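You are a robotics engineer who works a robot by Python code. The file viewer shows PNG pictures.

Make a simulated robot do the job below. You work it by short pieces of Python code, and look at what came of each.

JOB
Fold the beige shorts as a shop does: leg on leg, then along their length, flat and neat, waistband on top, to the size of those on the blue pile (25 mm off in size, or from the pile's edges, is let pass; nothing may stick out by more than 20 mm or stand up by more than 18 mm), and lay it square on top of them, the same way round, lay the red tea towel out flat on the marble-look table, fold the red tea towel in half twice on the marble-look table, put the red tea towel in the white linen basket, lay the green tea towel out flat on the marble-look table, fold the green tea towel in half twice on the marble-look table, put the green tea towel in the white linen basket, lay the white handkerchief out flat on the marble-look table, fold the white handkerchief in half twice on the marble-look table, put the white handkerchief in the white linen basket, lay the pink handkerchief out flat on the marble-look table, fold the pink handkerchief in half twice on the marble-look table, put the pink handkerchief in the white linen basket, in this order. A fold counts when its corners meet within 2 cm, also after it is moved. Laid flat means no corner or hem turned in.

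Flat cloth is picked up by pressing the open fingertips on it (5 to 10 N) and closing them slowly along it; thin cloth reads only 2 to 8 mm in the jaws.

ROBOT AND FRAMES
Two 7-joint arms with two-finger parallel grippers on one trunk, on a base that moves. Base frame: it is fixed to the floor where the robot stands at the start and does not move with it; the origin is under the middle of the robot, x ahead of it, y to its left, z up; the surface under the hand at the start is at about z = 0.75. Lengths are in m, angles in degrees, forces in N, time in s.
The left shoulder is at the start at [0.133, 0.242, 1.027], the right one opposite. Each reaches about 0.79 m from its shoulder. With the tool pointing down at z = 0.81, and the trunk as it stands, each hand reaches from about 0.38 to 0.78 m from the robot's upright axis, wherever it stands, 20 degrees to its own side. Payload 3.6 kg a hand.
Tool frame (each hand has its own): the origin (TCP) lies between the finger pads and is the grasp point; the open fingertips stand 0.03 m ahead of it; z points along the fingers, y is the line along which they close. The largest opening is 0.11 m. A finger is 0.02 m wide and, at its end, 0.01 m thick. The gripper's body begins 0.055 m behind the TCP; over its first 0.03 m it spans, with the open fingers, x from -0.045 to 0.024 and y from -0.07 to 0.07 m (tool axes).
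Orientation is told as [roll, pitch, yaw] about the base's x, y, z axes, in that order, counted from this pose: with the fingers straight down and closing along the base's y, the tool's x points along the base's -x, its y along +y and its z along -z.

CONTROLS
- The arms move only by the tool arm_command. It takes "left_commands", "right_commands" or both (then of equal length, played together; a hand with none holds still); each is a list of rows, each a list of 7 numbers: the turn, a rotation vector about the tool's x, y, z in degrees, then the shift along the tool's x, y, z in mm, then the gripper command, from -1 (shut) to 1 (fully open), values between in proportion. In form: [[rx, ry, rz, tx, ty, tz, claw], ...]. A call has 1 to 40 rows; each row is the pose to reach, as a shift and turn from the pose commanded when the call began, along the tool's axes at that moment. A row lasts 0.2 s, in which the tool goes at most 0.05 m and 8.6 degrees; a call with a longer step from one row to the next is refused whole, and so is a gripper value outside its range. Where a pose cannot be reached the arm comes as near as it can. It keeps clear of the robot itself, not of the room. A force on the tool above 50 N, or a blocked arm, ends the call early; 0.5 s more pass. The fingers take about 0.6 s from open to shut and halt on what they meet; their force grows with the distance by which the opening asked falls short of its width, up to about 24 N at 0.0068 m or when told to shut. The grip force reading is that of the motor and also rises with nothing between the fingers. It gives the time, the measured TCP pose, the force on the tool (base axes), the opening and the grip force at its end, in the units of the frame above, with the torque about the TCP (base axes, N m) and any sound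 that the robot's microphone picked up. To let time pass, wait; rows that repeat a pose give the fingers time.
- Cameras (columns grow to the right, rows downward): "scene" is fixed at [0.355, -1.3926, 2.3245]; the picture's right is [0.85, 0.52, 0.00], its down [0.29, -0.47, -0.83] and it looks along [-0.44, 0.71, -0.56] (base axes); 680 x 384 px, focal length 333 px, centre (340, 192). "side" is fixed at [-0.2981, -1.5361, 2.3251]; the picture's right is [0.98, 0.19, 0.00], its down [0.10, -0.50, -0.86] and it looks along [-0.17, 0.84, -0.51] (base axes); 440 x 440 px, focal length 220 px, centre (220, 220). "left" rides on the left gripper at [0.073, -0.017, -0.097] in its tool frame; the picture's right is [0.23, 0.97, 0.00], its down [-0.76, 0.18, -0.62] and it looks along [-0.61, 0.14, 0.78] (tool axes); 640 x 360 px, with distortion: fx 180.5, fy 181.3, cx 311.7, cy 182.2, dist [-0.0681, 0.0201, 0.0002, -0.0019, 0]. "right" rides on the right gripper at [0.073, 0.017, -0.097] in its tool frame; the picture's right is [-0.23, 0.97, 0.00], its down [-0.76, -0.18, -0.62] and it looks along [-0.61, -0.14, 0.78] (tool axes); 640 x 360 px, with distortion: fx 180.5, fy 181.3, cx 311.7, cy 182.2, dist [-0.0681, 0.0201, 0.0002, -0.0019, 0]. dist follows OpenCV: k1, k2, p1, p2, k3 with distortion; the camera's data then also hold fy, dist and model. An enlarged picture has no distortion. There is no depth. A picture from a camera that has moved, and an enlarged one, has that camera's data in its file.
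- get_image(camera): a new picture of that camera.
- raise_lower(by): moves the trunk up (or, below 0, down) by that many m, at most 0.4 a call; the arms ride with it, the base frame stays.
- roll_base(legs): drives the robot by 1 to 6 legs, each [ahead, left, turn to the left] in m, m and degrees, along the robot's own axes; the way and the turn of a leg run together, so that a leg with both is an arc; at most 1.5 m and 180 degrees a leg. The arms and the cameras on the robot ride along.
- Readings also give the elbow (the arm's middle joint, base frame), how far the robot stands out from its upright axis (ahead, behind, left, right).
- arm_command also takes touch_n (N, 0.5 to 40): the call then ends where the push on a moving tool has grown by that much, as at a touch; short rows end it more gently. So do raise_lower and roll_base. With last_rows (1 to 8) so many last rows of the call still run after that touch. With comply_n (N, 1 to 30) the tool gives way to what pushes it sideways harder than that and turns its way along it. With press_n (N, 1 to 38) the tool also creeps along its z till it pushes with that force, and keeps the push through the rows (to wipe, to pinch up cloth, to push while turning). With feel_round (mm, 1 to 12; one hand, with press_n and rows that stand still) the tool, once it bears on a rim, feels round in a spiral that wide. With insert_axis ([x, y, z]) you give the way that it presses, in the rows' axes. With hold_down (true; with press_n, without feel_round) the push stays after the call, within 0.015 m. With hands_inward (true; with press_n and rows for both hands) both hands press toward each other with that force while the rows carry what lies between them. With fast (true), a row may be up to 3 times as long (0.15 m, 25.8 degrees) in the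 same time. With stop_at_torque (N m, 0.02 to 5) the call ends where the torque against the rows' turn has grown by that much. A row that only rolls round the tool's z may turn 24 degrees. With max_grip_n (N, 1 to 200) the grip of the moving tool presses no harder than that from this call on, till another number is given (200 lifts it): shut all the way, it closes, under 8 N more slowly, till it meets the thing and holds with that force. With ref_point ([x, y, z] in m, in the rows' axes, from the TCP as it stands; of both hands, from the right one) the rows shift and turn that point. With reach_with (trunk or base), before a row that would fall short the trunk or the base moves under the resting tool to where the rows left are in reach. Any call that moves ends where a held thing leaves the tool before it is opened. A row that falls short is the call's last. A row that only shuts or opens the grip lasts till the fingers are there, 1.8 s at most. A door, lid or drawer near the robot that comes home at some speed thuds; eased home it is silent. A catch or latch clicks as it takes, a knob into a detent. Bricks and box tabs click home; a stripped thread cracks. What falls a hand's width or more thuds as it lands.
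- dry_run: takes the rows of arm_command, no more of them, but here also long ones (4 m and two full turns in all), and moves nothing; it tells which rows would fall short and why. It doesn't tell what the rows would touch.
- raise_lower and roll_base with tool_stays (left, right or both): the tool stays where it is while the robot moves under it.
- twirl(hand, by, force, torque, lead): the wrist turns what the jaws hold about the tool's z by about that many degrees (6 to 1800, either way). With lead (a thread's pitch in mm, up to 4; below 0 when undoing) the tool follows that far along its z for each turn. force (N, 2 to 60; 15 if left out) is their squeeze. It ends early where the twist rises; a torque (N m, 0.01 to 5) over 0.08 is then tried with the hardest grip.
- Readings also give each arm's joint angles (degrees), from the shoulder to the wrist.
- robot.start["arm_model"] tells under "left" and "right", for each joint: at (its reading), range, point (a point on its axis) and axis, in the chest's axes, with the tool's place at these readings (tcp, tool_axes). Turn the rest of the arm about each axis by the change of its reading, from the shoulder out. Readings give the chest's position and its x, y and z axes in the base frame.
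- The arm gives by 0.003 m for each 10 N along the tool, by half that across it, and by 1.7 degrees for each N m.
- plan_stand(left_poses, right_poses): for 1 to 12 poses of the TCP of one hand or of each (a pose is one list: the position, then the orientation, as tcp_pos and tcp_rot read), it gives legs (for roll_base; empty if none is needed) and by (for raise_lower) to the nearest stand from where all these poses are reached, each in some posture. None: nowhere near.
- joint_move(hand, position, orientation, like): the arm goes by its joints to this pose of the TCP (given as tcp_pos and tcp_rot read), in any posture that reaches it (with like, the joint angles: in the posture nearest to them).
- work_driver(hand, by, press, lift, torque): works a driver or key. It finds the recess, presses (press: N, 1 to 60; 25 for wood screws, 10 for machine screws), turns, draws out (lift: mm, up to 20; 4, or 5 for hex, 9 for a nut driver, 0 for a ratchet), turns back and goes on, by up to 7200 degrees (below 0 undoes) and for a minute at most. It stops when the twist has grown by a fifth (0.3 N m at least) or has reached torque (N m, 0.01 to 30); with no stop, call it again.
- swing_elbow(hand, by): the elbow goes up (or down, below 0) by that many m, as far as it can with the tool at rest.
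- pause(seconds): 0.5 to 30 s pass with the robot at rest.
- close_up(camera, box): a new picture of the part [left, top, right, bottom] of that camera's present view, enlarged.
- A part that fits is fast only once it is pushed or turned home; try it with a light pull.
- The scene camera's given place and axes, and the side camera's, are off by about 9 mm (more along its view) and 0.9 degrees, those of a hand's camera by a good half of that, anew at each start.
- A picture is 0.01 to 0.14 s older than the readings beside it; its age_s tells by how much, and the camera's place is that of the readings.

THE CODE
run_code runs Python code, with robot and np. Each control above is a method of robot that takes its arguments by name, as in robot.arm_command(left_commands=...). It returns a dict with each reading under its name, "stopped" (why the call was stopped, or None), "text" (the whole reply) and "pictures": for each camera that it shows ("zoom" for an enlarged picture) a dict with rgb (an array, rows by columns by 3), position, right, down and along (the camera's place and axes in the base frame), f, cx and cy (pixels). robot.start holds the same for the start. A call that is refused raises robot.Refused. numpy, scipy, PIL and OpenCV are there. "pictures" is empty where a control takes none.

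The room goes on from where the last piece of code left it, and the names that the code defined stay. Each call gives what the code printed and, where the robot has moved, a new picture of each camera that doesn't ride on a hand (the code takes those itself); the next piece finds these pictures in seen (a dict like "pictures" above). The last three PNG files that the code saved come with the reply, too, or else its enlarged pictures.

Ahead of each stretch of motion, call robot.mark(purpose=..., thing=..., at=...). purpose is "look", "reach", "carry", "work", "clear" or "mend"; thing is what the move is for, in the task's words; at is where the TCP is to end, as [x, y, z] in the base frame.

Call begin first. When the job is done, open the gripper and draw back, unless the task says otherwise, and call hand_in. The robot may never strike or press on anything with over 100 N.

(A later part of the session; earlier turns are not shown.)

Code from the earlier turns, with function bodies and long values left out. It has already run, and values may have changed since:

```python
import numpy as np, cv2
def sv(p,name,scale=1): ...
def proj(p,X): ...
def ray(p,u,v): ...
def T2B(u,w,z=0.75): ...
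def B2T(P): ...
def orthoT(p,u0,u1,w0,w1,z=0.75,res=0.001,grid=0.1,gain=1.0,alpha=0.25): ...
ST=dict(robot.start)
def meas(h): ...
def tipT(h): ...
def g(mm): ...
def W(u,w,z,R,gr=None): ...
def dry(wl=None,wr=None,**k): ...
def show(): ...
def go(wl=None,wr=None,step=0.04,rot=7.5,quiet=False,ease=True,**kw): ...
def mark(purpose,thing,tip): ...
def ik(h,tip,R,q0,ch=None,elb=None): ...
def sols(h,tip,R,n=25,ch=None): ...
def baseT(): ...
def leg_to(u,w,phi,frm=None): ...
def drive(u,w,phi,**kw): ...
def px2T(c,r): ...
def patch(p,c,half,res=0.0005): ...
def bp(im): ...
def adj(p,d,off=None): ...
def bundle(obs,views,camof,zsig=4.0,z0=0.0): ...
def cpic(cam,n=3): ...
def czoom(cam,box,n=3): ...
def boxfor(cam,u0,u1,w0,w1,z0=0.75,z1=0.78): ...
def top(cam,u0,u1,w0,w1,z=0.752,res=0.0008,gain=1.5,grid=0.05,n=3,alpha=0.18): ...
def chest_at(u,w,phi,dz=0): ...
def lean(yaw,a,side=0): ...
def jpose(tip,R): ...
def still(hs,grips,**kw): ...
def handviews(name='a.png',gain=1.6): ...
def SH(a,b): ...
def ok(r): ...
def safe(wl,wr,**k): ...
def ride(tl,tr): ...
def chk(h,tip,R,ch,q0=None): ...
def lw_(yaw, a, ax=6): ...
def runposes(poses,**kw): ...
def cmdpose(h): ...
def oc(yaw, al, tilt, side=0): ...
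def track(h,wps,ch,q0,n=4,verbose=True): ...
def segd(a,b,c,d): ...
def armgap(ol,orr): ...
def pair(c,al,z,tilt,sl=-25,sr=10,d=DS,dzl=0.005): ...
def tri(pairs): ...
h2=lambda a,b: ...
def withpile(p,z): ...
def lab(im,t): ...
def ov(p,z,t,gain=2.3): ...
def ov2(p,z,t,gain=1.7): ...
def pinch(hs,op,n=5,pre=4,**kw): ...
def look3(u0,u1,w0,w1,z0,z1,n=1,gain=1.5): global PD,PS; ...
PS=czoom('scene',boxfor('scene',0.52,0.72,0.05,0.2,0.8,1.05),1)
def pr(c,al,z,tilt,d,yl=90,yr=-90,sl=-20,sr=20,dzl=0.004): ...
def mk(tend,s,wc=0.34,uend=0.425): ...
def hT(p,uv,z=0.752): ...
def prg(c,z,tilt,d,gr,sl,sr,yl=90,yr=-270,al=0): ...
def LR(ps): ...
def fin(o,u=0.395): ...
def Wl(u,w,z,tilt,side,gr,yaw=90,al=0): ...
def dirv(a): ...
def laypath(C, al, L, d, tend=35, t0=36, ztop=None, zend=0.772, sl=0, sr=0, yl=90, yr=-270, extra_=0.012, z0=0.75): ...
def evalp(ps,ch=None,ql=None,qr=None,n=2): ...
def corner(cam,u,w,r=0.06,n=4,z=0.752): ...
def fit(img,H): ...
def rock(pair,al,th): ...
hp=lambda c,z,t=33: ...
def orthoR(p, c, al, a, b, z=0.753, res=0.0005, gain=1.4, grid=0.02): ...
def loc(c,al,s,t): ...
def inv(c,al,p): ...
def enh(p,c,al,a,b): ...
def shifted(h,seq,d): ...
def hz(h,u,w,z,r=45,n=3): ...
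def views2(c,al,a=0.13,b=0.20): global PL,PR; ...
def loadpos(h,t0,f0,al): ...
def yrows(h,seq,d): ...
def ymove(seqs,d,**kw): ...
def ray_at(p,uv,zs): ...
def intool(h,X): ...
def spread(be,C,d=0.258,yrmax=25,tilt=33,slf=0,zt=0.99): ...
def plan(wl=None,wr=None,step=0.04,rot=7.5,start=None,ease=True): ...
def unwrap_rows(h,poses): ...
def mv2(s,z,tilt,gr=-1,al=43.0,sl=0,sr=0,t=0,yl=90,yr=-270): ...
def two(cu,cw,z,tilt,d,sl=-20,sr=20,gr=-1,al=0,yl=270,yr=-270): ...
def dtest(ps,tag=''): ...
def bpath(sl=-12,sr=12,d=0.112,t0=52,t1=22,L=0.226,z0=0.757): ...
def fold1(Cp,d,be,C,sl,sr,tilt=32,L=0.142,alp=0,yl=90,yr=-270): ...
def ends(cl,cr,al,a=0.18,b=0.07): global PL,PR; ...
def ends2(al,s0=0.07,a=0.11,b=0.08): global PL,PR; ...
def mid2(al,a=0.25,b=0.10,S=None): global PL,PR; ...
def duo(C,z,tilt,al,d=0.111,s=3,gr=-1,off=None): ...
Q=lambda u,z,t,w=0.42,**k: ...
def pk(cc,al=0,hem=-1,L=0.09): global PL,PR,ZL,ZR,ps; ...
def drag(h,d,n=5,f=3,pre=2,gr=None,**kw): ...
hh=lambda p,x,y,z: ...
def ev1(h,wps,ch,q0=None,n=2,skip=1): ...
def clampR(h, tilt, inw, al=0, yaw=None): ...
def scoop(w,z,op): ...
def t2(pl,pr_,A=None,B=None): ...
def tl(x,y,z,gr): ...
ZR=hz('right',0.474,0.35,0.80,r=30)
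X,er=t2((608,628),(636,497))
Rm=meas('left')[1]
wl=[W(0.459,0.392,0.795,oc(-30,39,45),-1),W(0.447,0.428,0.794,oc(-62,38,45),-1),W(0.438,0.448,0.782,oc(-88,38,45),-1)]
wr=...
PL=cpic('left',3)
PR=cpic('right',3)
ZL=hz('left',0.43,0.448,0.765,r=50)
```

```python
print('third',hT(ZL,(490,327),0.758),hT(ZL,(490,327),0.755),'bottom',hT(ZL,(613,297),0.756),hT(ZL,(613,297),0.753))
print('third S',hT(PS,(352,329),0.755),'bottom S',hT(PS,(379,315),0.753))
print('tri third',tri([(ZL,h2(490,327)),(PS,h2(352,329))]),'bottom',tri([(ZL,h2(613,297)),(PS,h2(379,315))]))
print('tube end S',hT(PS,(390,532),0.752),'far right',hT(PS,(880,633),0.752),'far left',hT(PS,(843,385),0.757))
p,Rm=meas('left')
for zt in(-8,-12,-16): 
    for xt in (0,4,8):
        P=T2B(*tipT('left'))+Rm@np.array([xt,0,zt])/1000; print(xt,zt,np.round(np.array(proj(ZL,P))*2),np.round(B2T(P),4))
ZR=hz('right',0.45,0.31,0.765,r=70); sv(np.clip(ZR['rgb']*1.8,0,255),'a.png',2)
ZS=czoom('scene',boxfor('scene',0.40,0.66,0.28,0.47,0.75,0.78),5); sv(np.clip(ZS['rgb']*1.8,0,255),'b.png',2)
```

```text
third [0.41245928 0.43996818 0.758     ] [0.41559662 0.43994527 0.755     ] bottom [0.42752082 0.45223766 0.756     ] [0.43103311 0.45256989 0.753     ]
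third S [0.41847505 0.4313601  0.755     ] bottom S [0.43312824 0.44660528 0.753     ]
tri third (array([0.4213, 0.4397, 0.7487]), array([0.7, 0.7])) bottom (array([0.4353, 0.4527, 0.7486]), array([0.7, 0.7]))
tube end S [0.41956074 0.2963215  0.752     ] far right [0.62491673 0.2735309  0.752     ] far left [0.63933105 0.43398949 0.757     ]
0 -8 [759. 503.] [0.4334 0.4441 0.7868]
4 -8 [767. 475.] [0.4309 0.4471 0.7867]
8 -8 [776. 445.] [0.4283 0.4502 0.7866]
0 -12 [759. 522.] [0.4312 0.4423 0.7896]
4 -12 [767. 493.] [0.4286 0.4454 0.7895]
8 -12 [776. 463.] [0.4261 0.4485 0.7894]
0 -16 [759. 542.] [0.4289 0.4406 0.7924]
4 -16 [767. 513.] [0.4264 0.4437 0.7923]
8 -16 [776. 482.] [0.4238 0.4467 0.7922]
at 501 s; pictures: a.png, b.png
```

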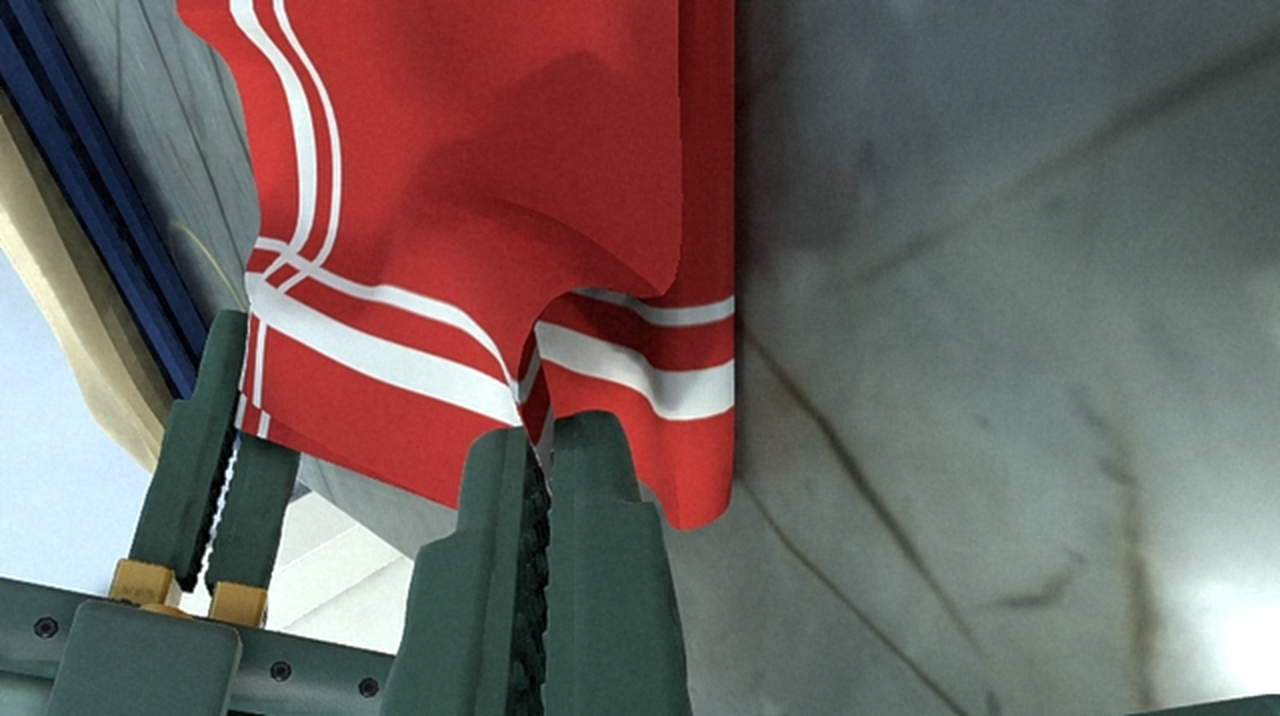

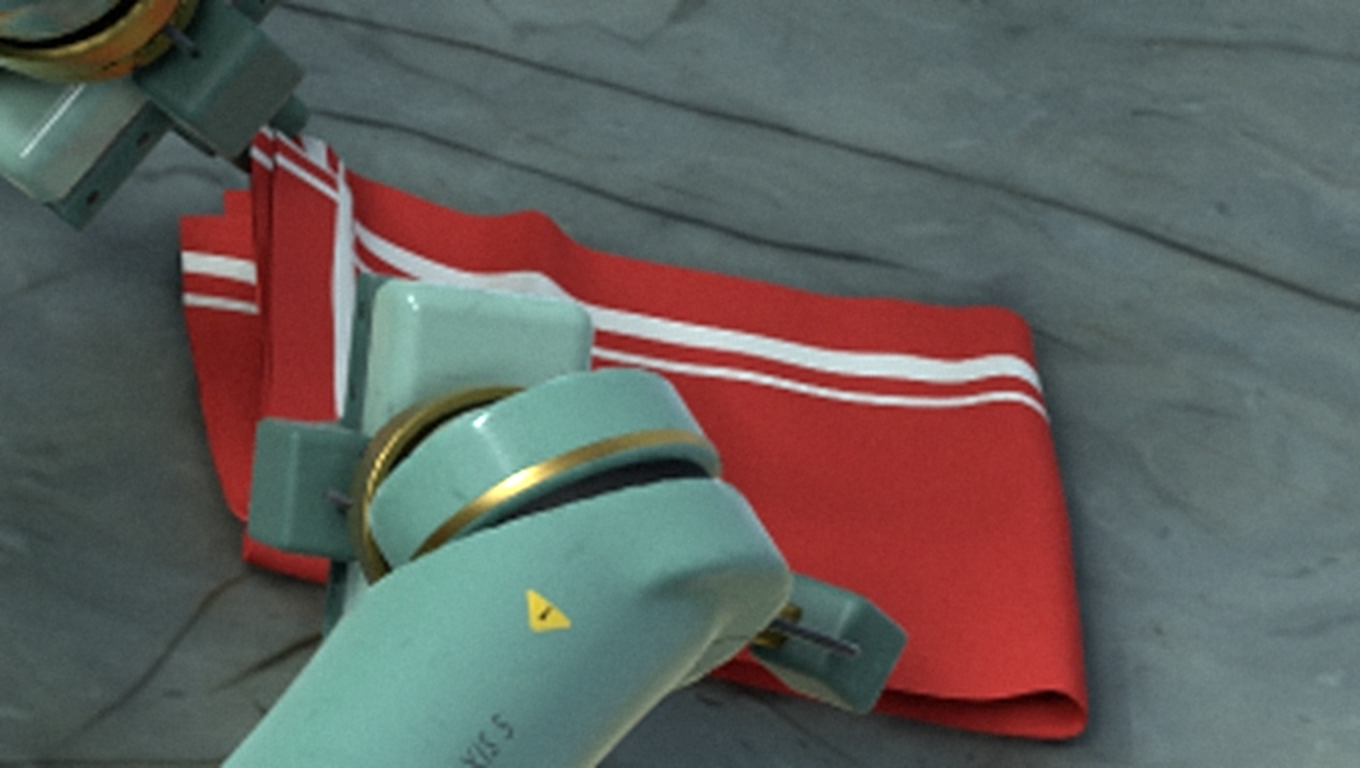

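```python
RL=oc(-88,38,45); RR=oc(-180,0,0,51)
go([W(0.438,0.447,0.769,RL,-1)],[W(0.442,0.312,0.769,RR,-1)],step=0.005,quiet=True); show()
mark('clear','red tea towel',(0.44,0.25,0.84))
still(['right'],[g(15)])
go(None,[W(0.442,0.292,0.779,RR,g(15)),W(0.442,0.26,0.805,oc(-180,0,0,46),g(20)),W(0.445,0.23,0.85,oc(-185,0,0,30),g(34))],step=0.02,quiet=True)
still(['left'],[g(13)])
xh=B2T(RL[:,0]); zh=B2T(RL[:,2]); t0=tipT('left')
p1=t0+xh*0.012-zh*0.004; p2=t0+xh*0.03-zh*0.012
go([W(*p1,RL,g(13)),W(*p2,RL,g(13)),W(p2[0]+0.005,p2[1]+0.005,0.81,oc(-80,34,36),g(20)),W(0.435,0.475,0.845,oc(-60,25,20),g(30))],None,step=0.015)
look3(0.36,0.70,0.22,0.54,0.75,0.85,n=3)
PL=cpic('left',3); PR=cpic('right',3)
sv(np.clip(np.vstack([PL['rgb'],PR['rgb']])*1.5,0,255),'c.png',1.5)
ZL=hz('left',0.43,0.44,0.76,r=40); sv(np.clip(ZL['rgb']*1.8,0,255),'b.png',2)
```

```text
>> left joints allow a turn about the tool's z of: [40.0, -330.0] | right joints allow a turn about the tool's z of: [140.0, -200.0]
left tip [0.4374 0.4468 0.7689] rot [45.1, -1.6, -30.5] F [-0.1, -1.9, -2.3] w 0.0027 gf 24.0 elb [0.31  0.516 1.163] q [138.6, -7.6, -139.4, 114.4, -127.9, 84.6, -135.3]
right tip [0.4416 0.3127 0.7682] rot [-50.9, -0.3, -160.1] F [-1.0, 2.2, 0.1] w 0.0027 gf 24.3 elb [ 0.266 -0.087  0.926] q [83.8, 40.3, -78.8, 100.2, -89.9, 55.4, 29.6]
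t 502.2 base [-0.099  0.335] -0.4 chest [0.014 0.336 1.034] stopped None
  >> left_mean force: [-0.43, -0.65, -1.98] | right_mean force: [-0.46, 0.91, -0.19] | right joints allow a turn about the tool's z of: [140.0, -200.0]
  >> right joints allow a turn about the tool's z of: [130.0, -210.0]
  >> left_mean force: [-0.73, 0.41, -1.8] | right_mean force: [-0.29, -0.07, -0.71] | left joints allow a turn about the tool's z of: [40.0, -330.0]
  >> left joints allow a turn about the tool's z of: [20.0, -360.0]
left tip [0.435  0.4743 0.8451] rot [17.2, -9.7, -16.7] F [-0.7, 0.3, -1.0] w 0.0286 gf 0.1 elb [0.277 0.677 1.198] q [147.1, 23.0, -129.4, 117.9, -107.0, 73.7, -149.5]
right tip [0.4447 0.2302 0.8509] rot [-29.7, -2.2, -164.4] F [-0.1, 0.2, -0.4] w 0.0344 gf 0.0 elb [ 0.27  -0.11   1.019] q [105.7, 45.5, -83.6, 104.8, -98.6, 82.0, 38.0]
t 507.9 base [-0.099  0.335] -0.4 chest [0.014 0.336 1.034] stopped None
at 508 s; pictures: scene, side, a.png, c.png, b.png
```

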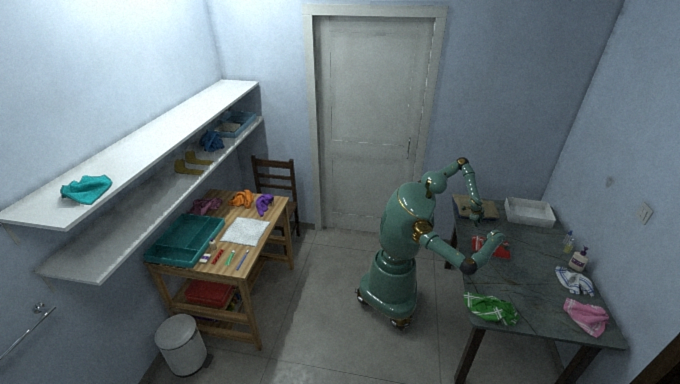

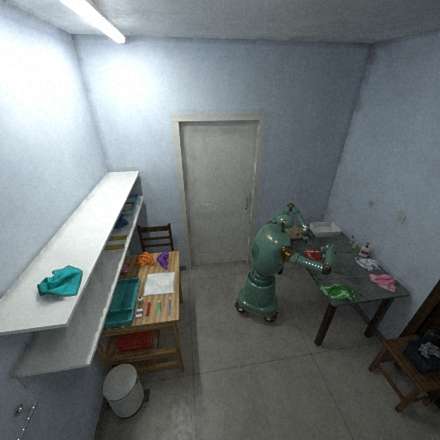

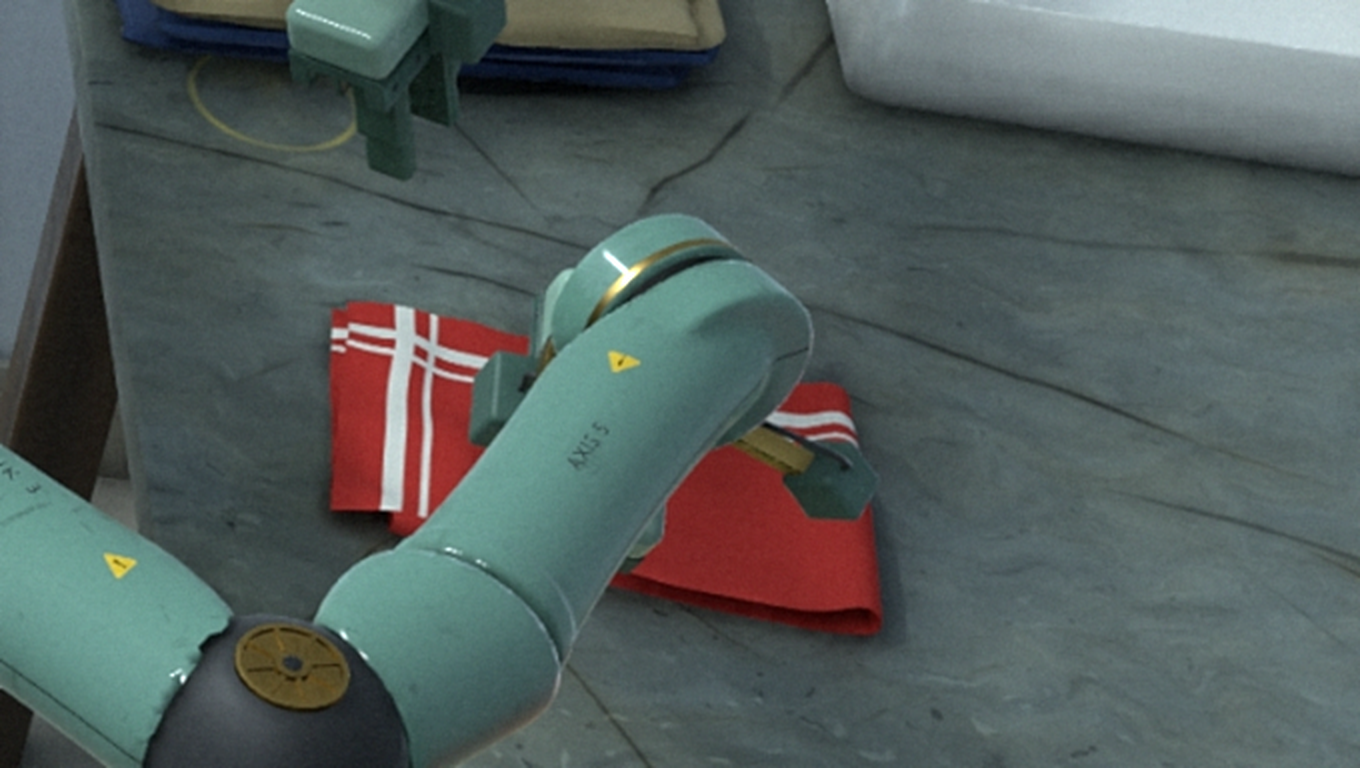

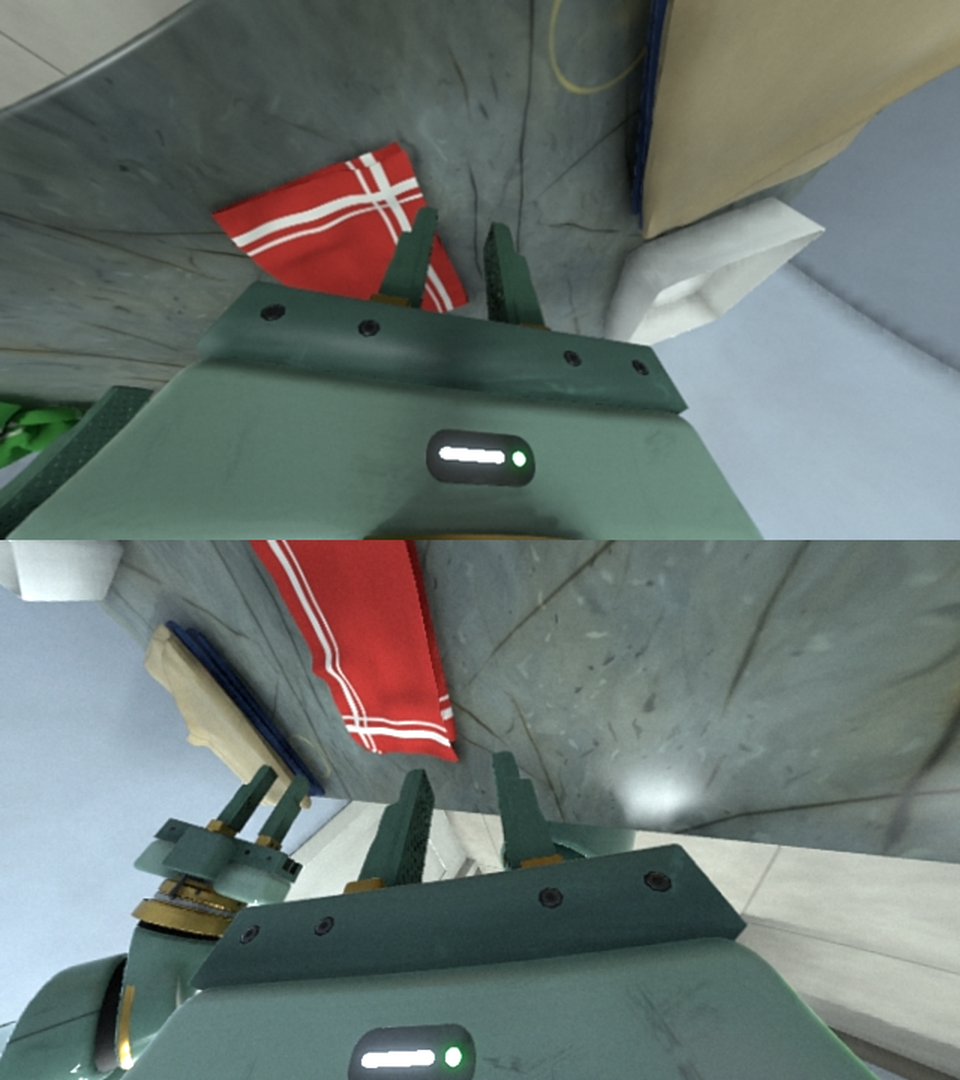

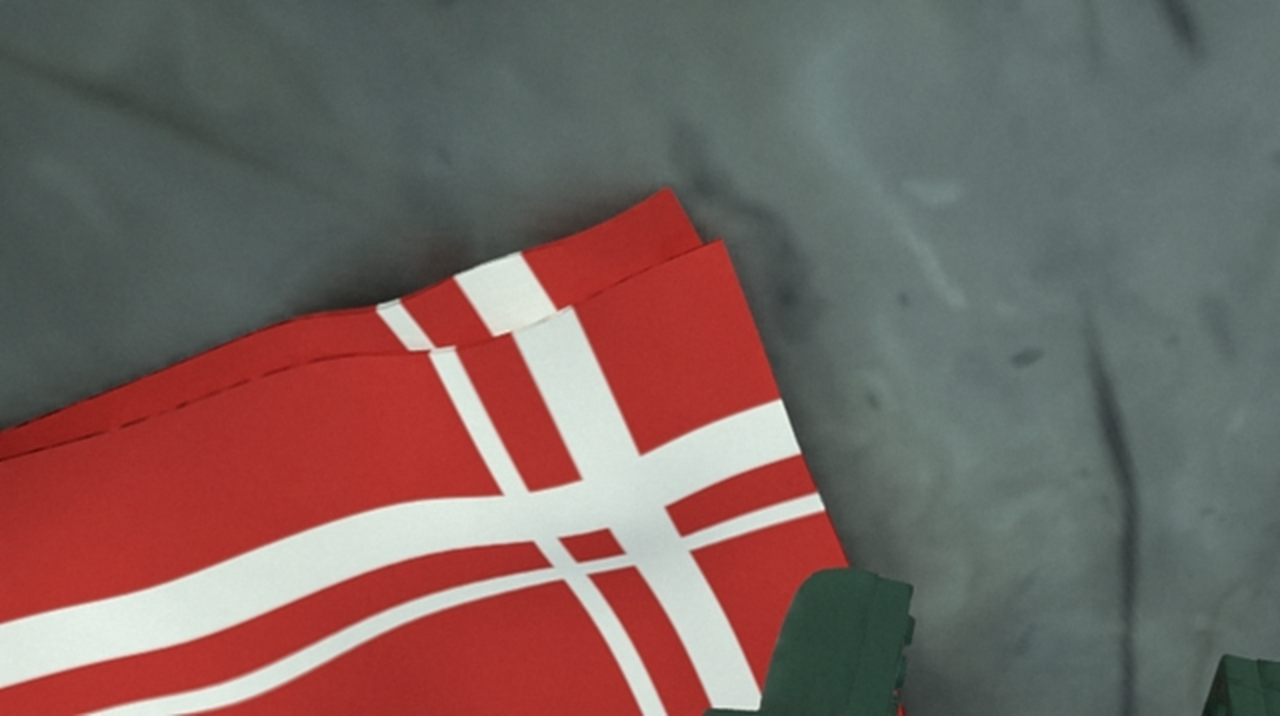

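```python
print('second',tri([(ZL,h2(667,188)),(PS,h2(332,309))]),'top',tri([(ZL,h2(722,240)),(PS,h2(349,302))]))
for z in (0.753,0.757,0.761): print(z,hT(ZL,(667,188),z),hT(ZL,(722,240),z))
print('S second',hT(PS,(332,309),0.756),'top',hT(PS,(349,302),0.757),'upper tube end',hT(PS,(331,510),0.757),'lower tube end',hT(PS,(390,532),0.752))
print('tube end tri',tri([(PL,(213/1.5,213/1.5)),(PS,h2(331,510)),(PR,(458/1.5,(760-540)/1.5))]))
ZR=hz('right',0.45,0.33,0.76,r=70); sv(np.clip(ZR['rgb']*1.8,0,255),'a.png',2)
sv(orthoT(PL,0.36,0.56,0.26,0.50,z=0.757,res=0.0003,grid=0.02,gain=1.5),'b.png',1.2)
ZD=czoom('side',boxfor('side',0.38,0.66,0.27,0.47,0.75,0.78),5); sv(np.clip(ZD['rgb']*1.8,0,255),'c.png',2)
```

```text
second (array([0.4137, 0.4516, 0.7492]), array([0.8, 0.8])) top (array([0.4212, 0.4548, 0.7522]), array([0.7, 0.7]))
0.753 [0.41290518 0.45222454 0.753     ] [0.42164617 0.45491909 0.753     ]
0.757 [0.41111158 0.45292145 0.757     ] [0.41967522 0.45556133 0.757     ]
0.761 [0.40931798 0.45361835 0.761     ] [0.41770427 0.45620356 0.761     ]
S second [0.41046927 0.44302255 0.756     ] top [0.41872476 0.44862136 0.757     ] upper tube end [0.39321163 0.3002154  0.757     ] lower tube end [0.41956074 0.2963215  0.752     ]
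tube end tri (array([0.3955, 0.3072, 0.7553]), array([1. , 3.5, 3.6]))
at 508 s; pictures: a.png, b.png, c.png
```

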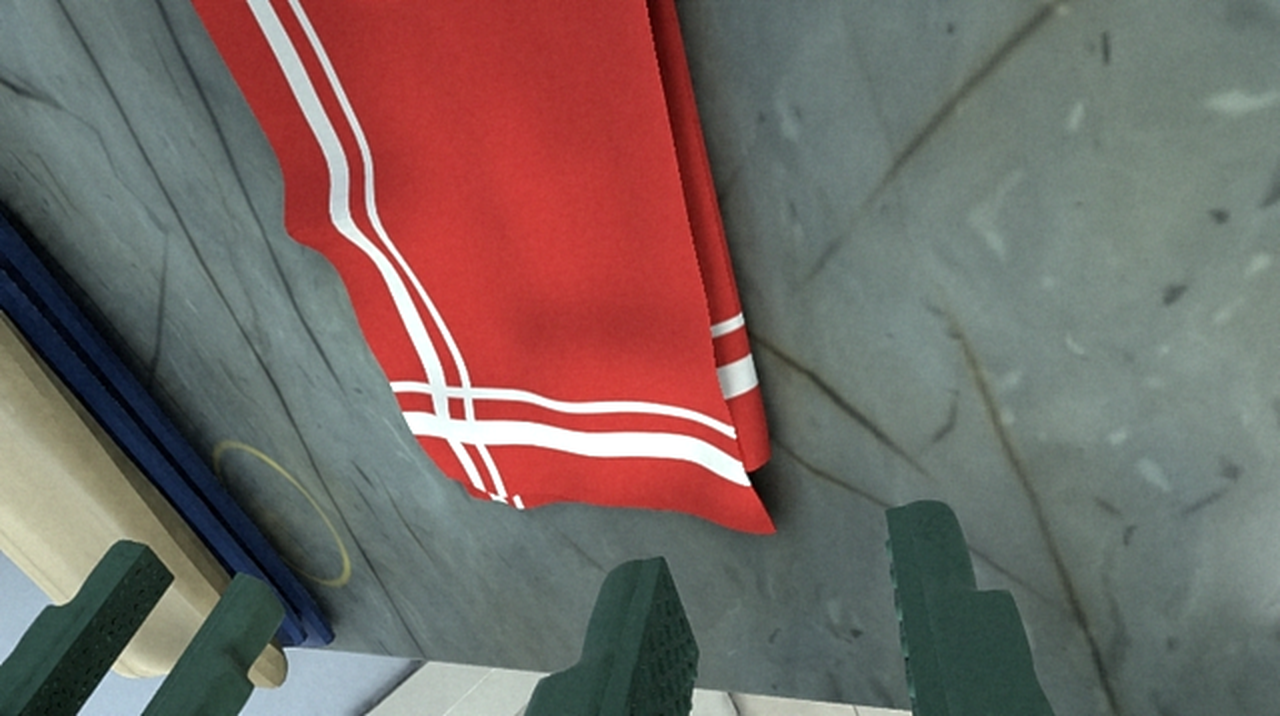

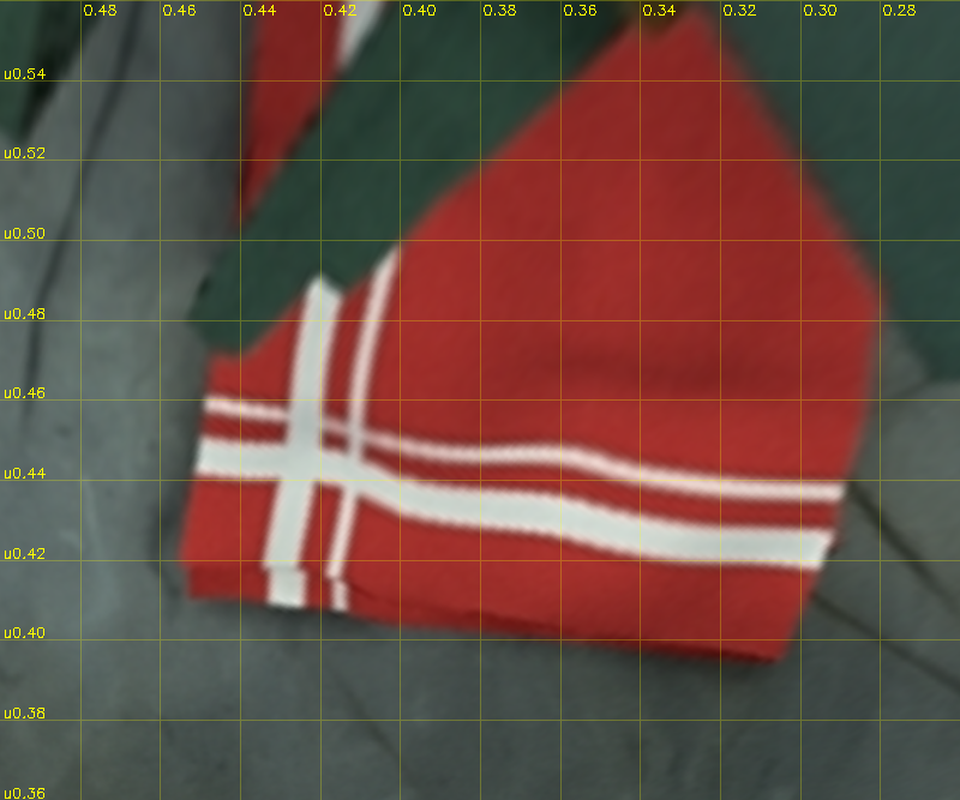

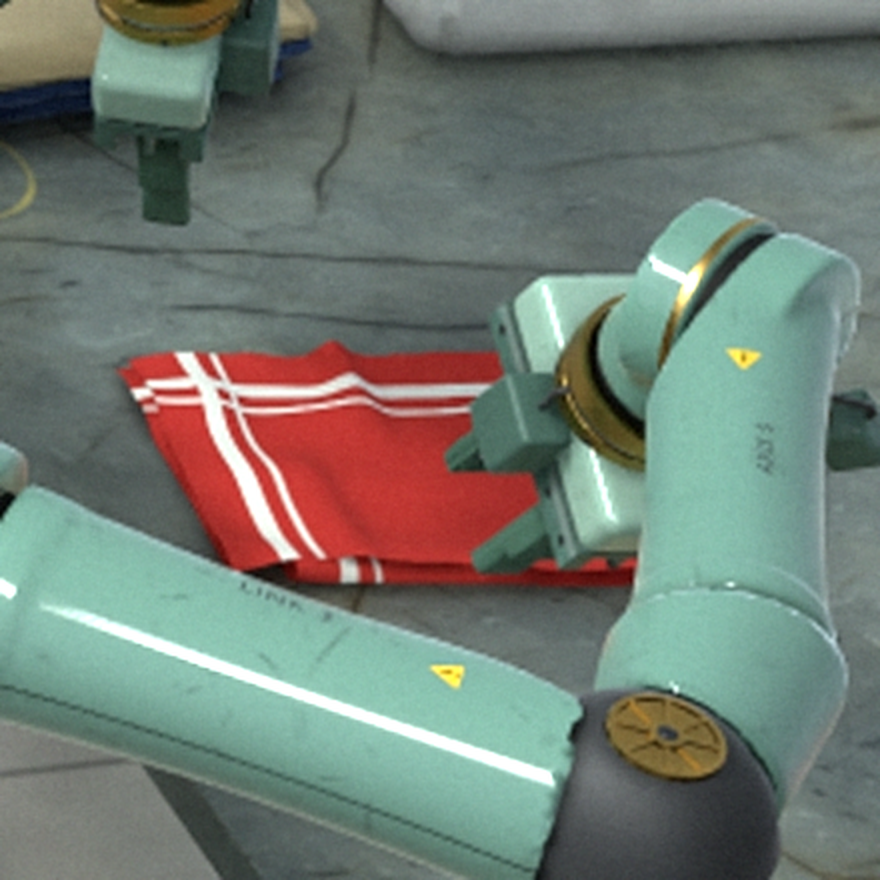

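```python
ZS=czoom('scene',boxfor('scene',0.52,0.66,0.25,0.33,0.75,0.78),6); sv(np.clip(ZS['rgb']*2.0,0,255),'a.png',2)
ZL2=czoom('left',[270,160,350,215],5); sv(np.clip(ZL2['rgb']*2.0,0,255),'b.png',1.5)
PR=cpic('right',4); print(B2T(PR['position']))
sv(np.hstack([orthoT(PR,0.38,0.66,0.24,0.36,z=0.750,res=0.0004,grid=0.02,gain=1.8),top('scene',0.38,0.66,0.24,0.36,z=0.750,res=0.0004,grid=0.02,gain=1.8),top('side',0.38,0.66,0.24,0.36,z=0.750,res=0.0004,grid=0.02,gain=1.8)]),'c.png',1.4)
```

```text
[0.514741   0.14567539 0.94843731]
at 508 s; pictures: a.png, b.png, c.png
```

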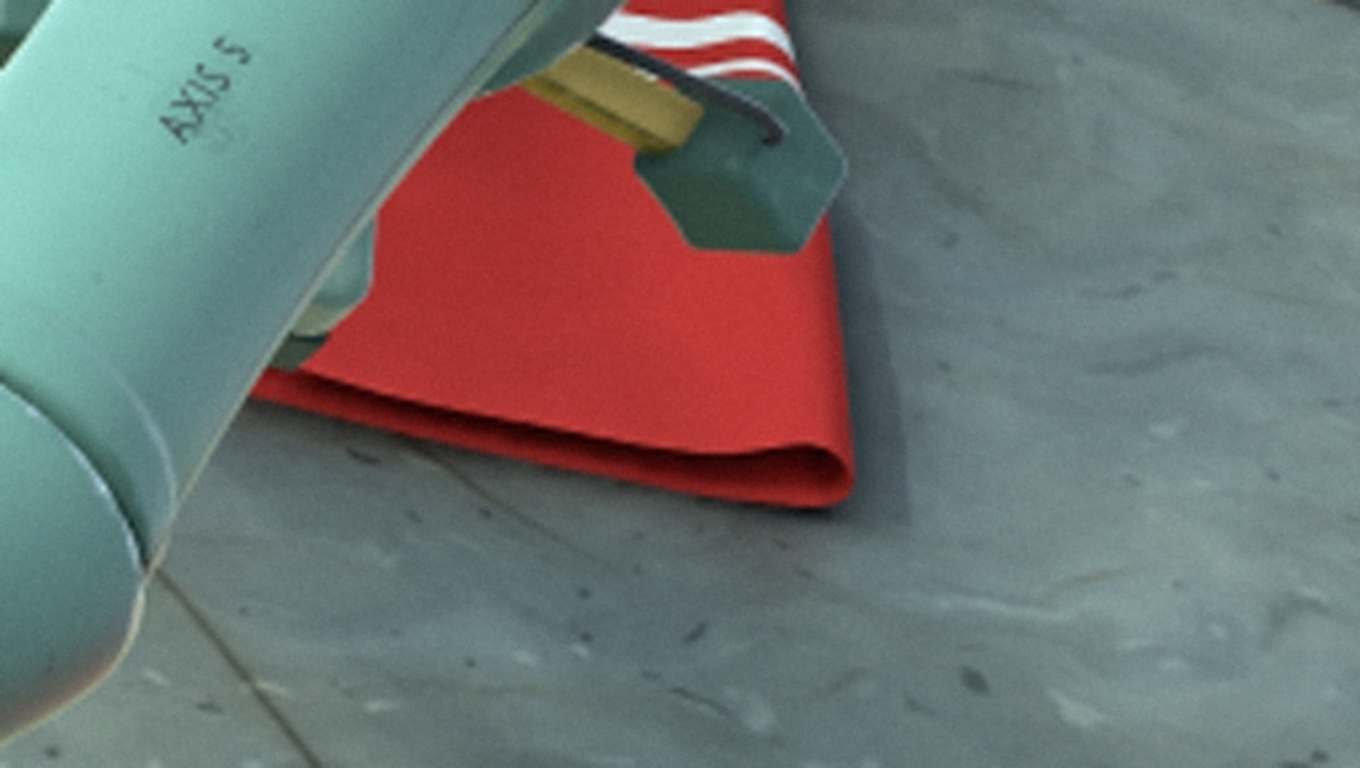

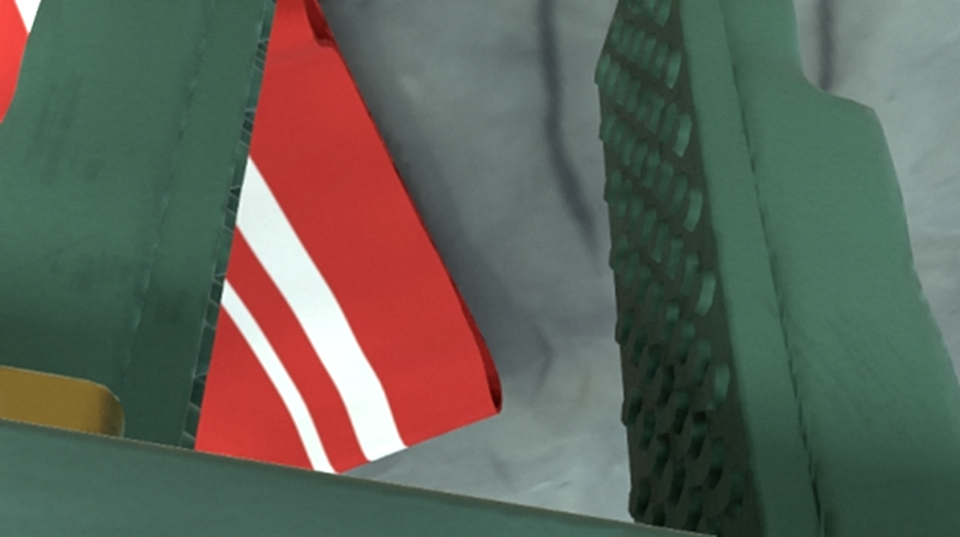

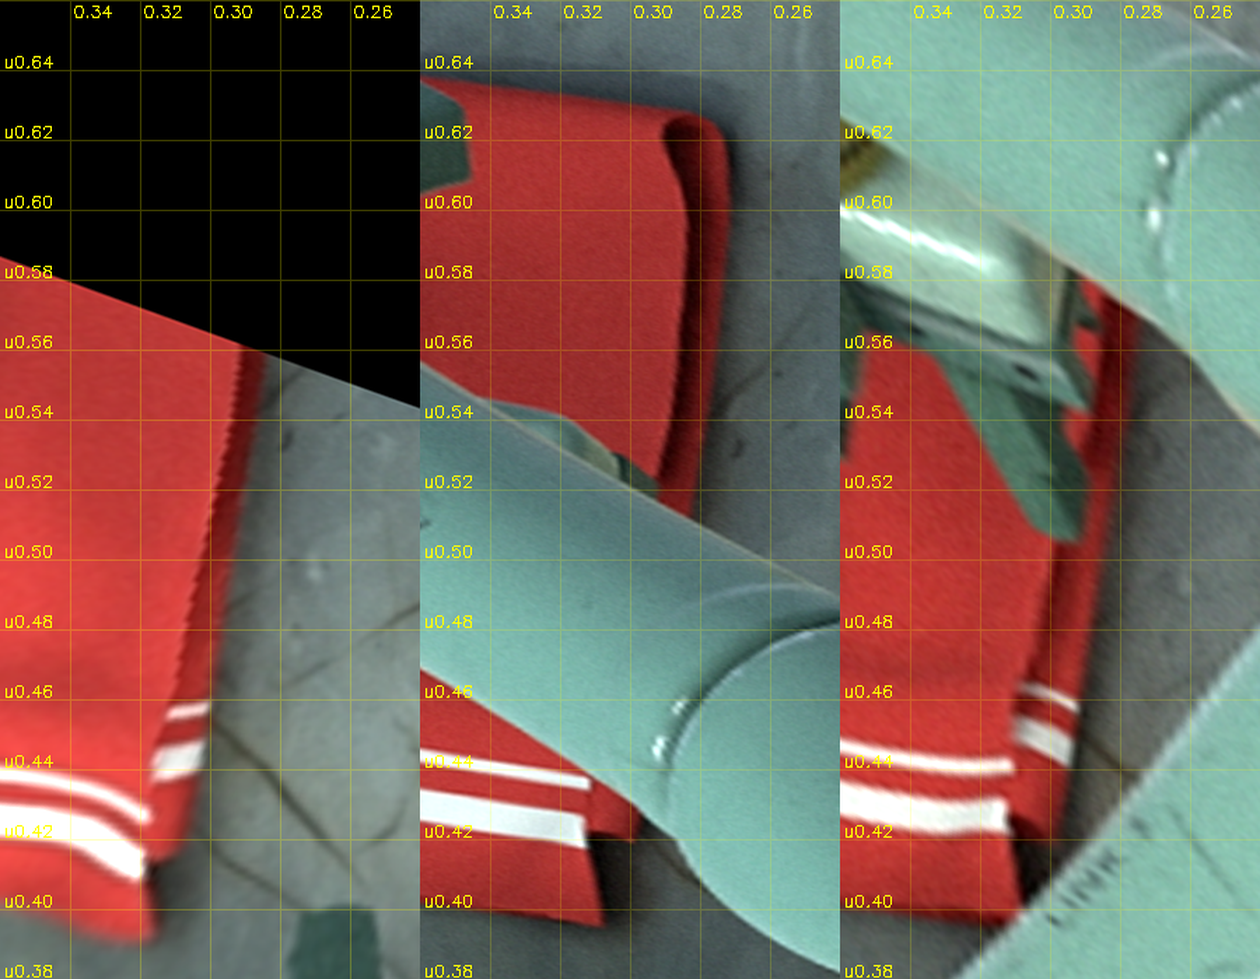

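```python
RS=oc(-180,-9,0,48); eh=np.r_[dirv(81),0]; nn=eh*np.cos(np.radians(48))+np.array([0,0,np.sin(np.radians(48))]); print(np.round(B2T(RS[:,1]),3),np.round(nn,3),np.round(B2T(RS[:,2]),3))
def sc(u,w,z,op,gr=None): c=np.array([u,w,z])+nn*op/2000; return W(*c,RS,g(op) if gr is None else gr)
wr=[W(0.53,0.235,0.825,oc(-183,-4,0,40),g(26)),sc(0.606,0.258,0.766,22)]
r=dry(None,wr+[sc(0.606,0.285,0.760,22),sc(0.58,0.288,0.762,22),sc(0.605,0.285,0.765,22)])
if ok(r):
    mark('mend','red tea towel, upper half',(0.606,0.265,0.773))
    go(None,wr,step=0.03)
    ZR=hz('right',0.60,0.28,0.76,r=45); sv(np.clip(ZR['rgb']*2.0,0,255),'a.png',2)
    ZS=czoom('scene',boxfor('scene',0.52,0.66,0.25,0.33,0.75,0.78),6); sv(np.clip(ZS['rgb']*2.0,0,255),'b.png',1.5)
    PR=cpic('right',3); sv(np.clip(PR['rgb']*1.6,0,255),'c.png',1.5); print(B2T(PR['position']))
```

```text
[-0.105 -0.661 -0.743] [0.105 0.661 0.743] [ 0.116  0.734 -0.669]
dry 8 rows: every row is in reach
  >> right joints allow a turn about the tool's z of: [170.0, -170.0]
left tip [0.4351 0.4744 0.845 ] rot [17.4, -9.7, -16.7] F [-0.9, 0.5, -1.0] w 0.0286 gf 0.2 elb [0.277 0.677 1.198] q [147.1, 22.9, -129.4, 118.0, -107.1, 73.7, -149.4]
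right tip [0.6075 0.2659 0.7731] rot [-48.1, 0.0, -168.8] F [-0.2, -0.1, -0.2] w 0.0224 gf 0.0 elb [ 0.316 -0.009  0.946] q [91.0, 23.9, -75.1, 54.3, -84.3, 71.4, 4.6]
t 509.9 base [-0.099  0.335] -0.4 chest [0.014 0.336 1.034] stopped None
[0.66271026 0.14914747 0.84378198]
at 510 s; pictures: scene, side, a.png, b.png, c.png
```

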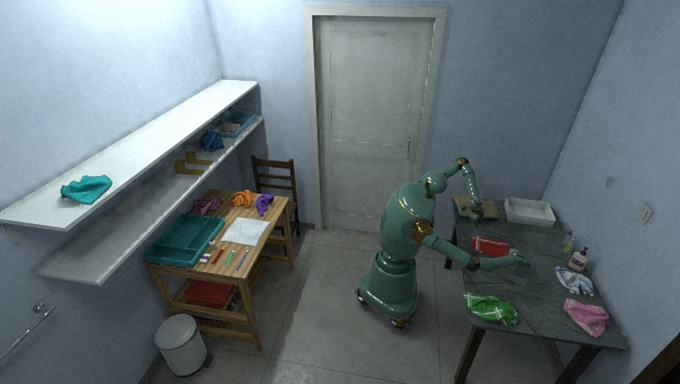

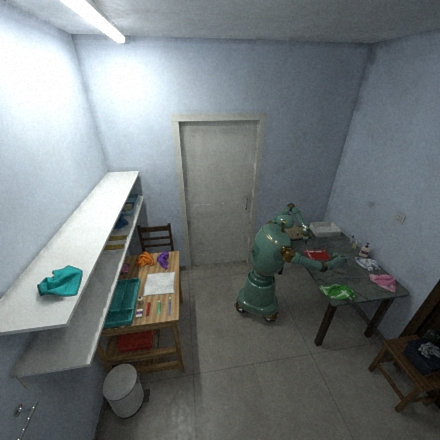

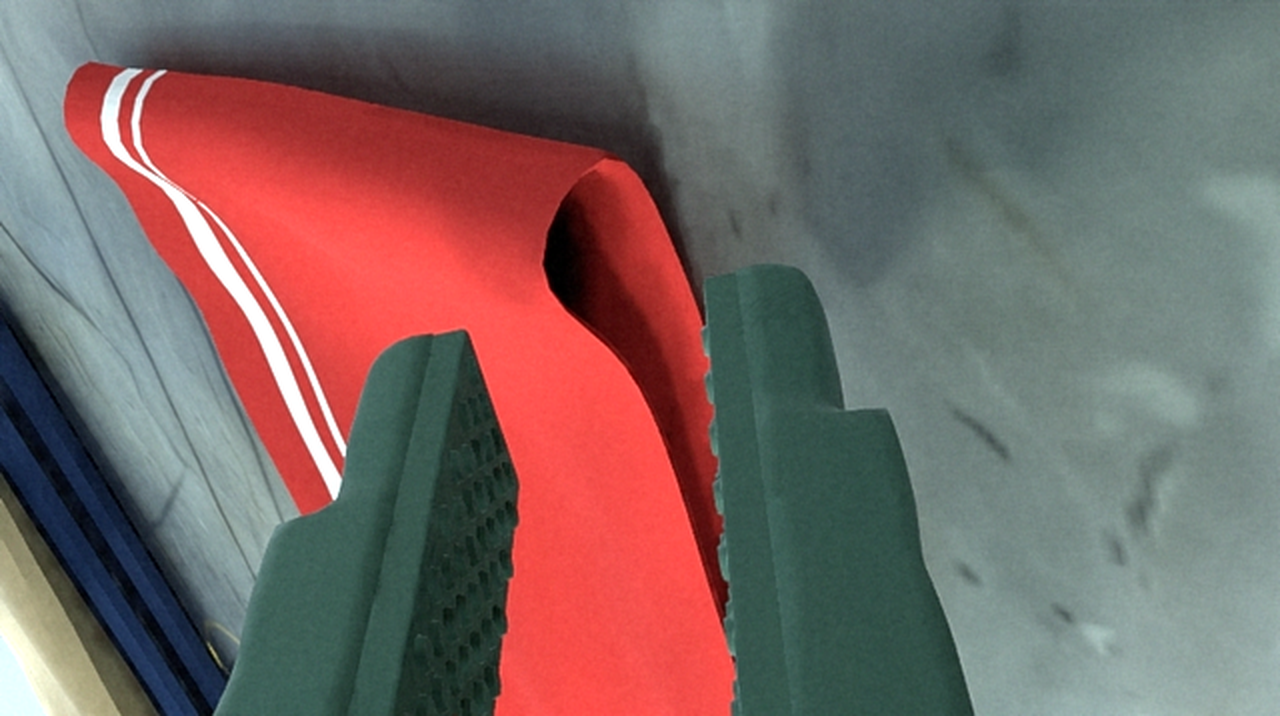

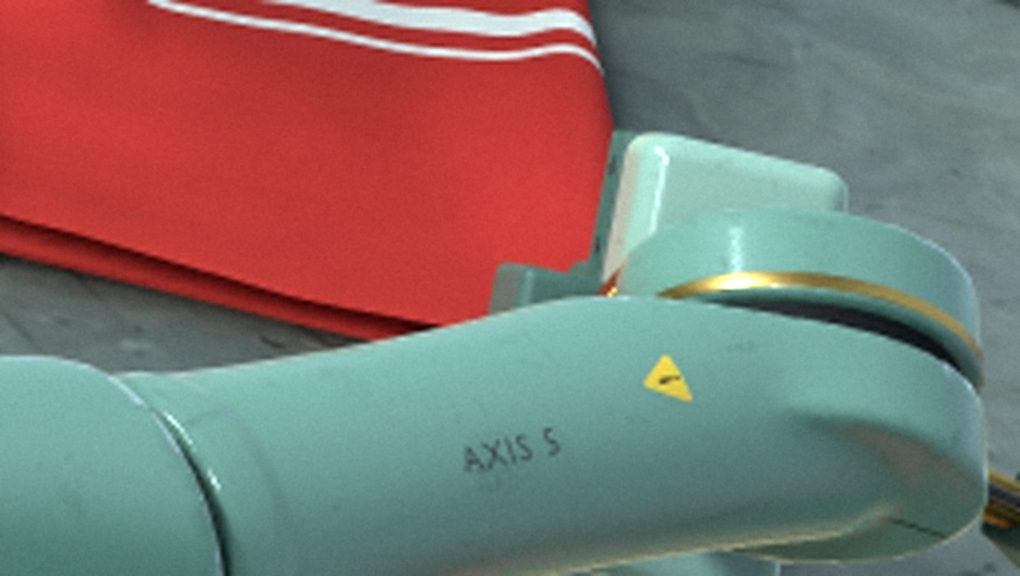

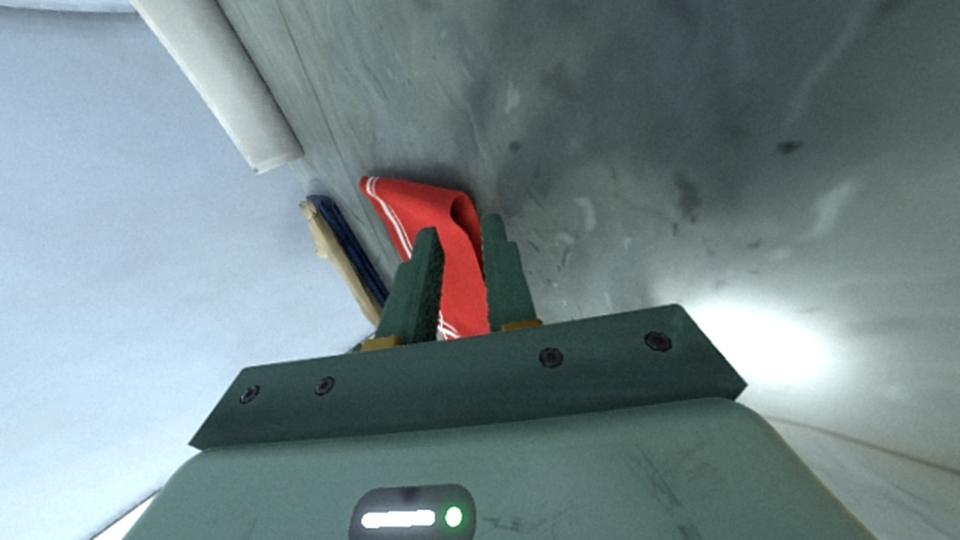

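```python
a=hT(ZR,(655,205),0.7505); b=hT(ZR,(703,312),0.7505); print(a,b)
o=B2T(ZR['position'])
def onplane(px,dw=0.0):
    d=B2T(ray(ZR,*h2(*px))); n=np.array([0.117,0.993,0]); t=((b+[0,dw,0]-o)@n)/(d@n); return np.round(o+t*d,4)
for px in[(610,157),(575,185),(545,260),(565,305),(610,350),(660,430),(690,520),(715,600)]: print(px,onplane(px),onplane(px,0.003))
```

```text
[0.61549662 0.28066545 0.7505    ] [0.60198732 0.27836036 0.7505    ]
(610, 157) [0.6244 0.2757 0.7576] [0.6235 0.2788 0.7555]
(575, 185) [0.6237 0.2758 0.7629] [0.6228 0.2789 0.7609]
(545, 260) [0.6182 0.2765 0.7693] [0.6171 0.2796 0.7675]
(565, 305) [0.6124 0.2771 0.7686] [0.6112 0.2803 0.7667]
(610, 350) [0.6046 0.278  0.7647] [0.6032 0.2812 0.7627]
(660, 430) [0.5917 0.2796 0.7611] [0.5899 0.2828 0.7591]
(690, 520) [0.5778 0.2812 0.7605] [0.5757 0.2845 0.7584]
(715, 600) [0.5645 0.2828 0.7601] [0.5621 0.2861 0.7581]
at 510 s; pictures: none, as the robot has not moved
```

```python
go(None,[sc(0.609,0.271,0.759,22),sc(0.610,0.284,0.759,22),sc(0.607,0.292,0.763,22),sc(0.582,0.296,0.7635,20),sc(0.580,0.296,0.7635,14)],step=0.008,quiet=True)
ZR=hz('right',0.585,0.285,0.765,r=45); A=np.clip(ZR['rgb']*2.0,0,255)
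go(None,[sc(0.580,0.296,0.7645,2,-1)],step=0.004,quiet=True); still(['right'],[-1]); show()
ZR=hz('right',0.585,0.285,0.765,r=45); sv(np.vstack([A,np.clip(ZR['rgb']*2.0,0,255)]),'a.png',1.5)
PL=cpic('left',3); sv(np.hstack([orthoT(PL,0.38,0.50,0.27,0.48,z=0.754,res=0.0003,grid=0.01,gain=1.5)]),'b.png',1.5)
sv(top('scene',0.37,0.67,0.25,0.49,z=0.754,res=0.0004,grid=0.02,gain=1.7),'c.png',1.3)
```

```text
>> right joints allow a turn about the tool's z of: [160.0, -180.0]
  >> right joints allow a turn about the tool's z of: [160.0, -180.0]
  >> left_mean force: [-0.86, 0.44, -0.95] | right_mean force: [-0.29, -0.05, -0.42] | right joints allow a turn about the tool's z of: [160.0, -180.0]
left tip [0.4351 0.4745 0.8448] rot [17.3, -9.7, -16.7] F [-1.0, 0.4, -1.0] w 0.0286 gf 0.0 elb [0.277 0.677 1.198] q [147.1, 22.9, -129.4, 118.0, -107.1, 73.7, -149.4]
right tip [0.5799 0.297  0.7656] rot [-48.2, 0.3, -169.0] F [-0.3, 0.0, -0.4] w 0.0022 gf 11.4 elb [ 0.309 -0.019  0.935] q [88.7, 26.0, -75.9, 65.9, -87.3, 64.2, 15.8]
t 513.6 base [-0.099  0.335] -0.4 chest [0.014 0.336 1.034] stopped None
at 514 s; pictures: scene, side, a.png, b.png, c.png
```

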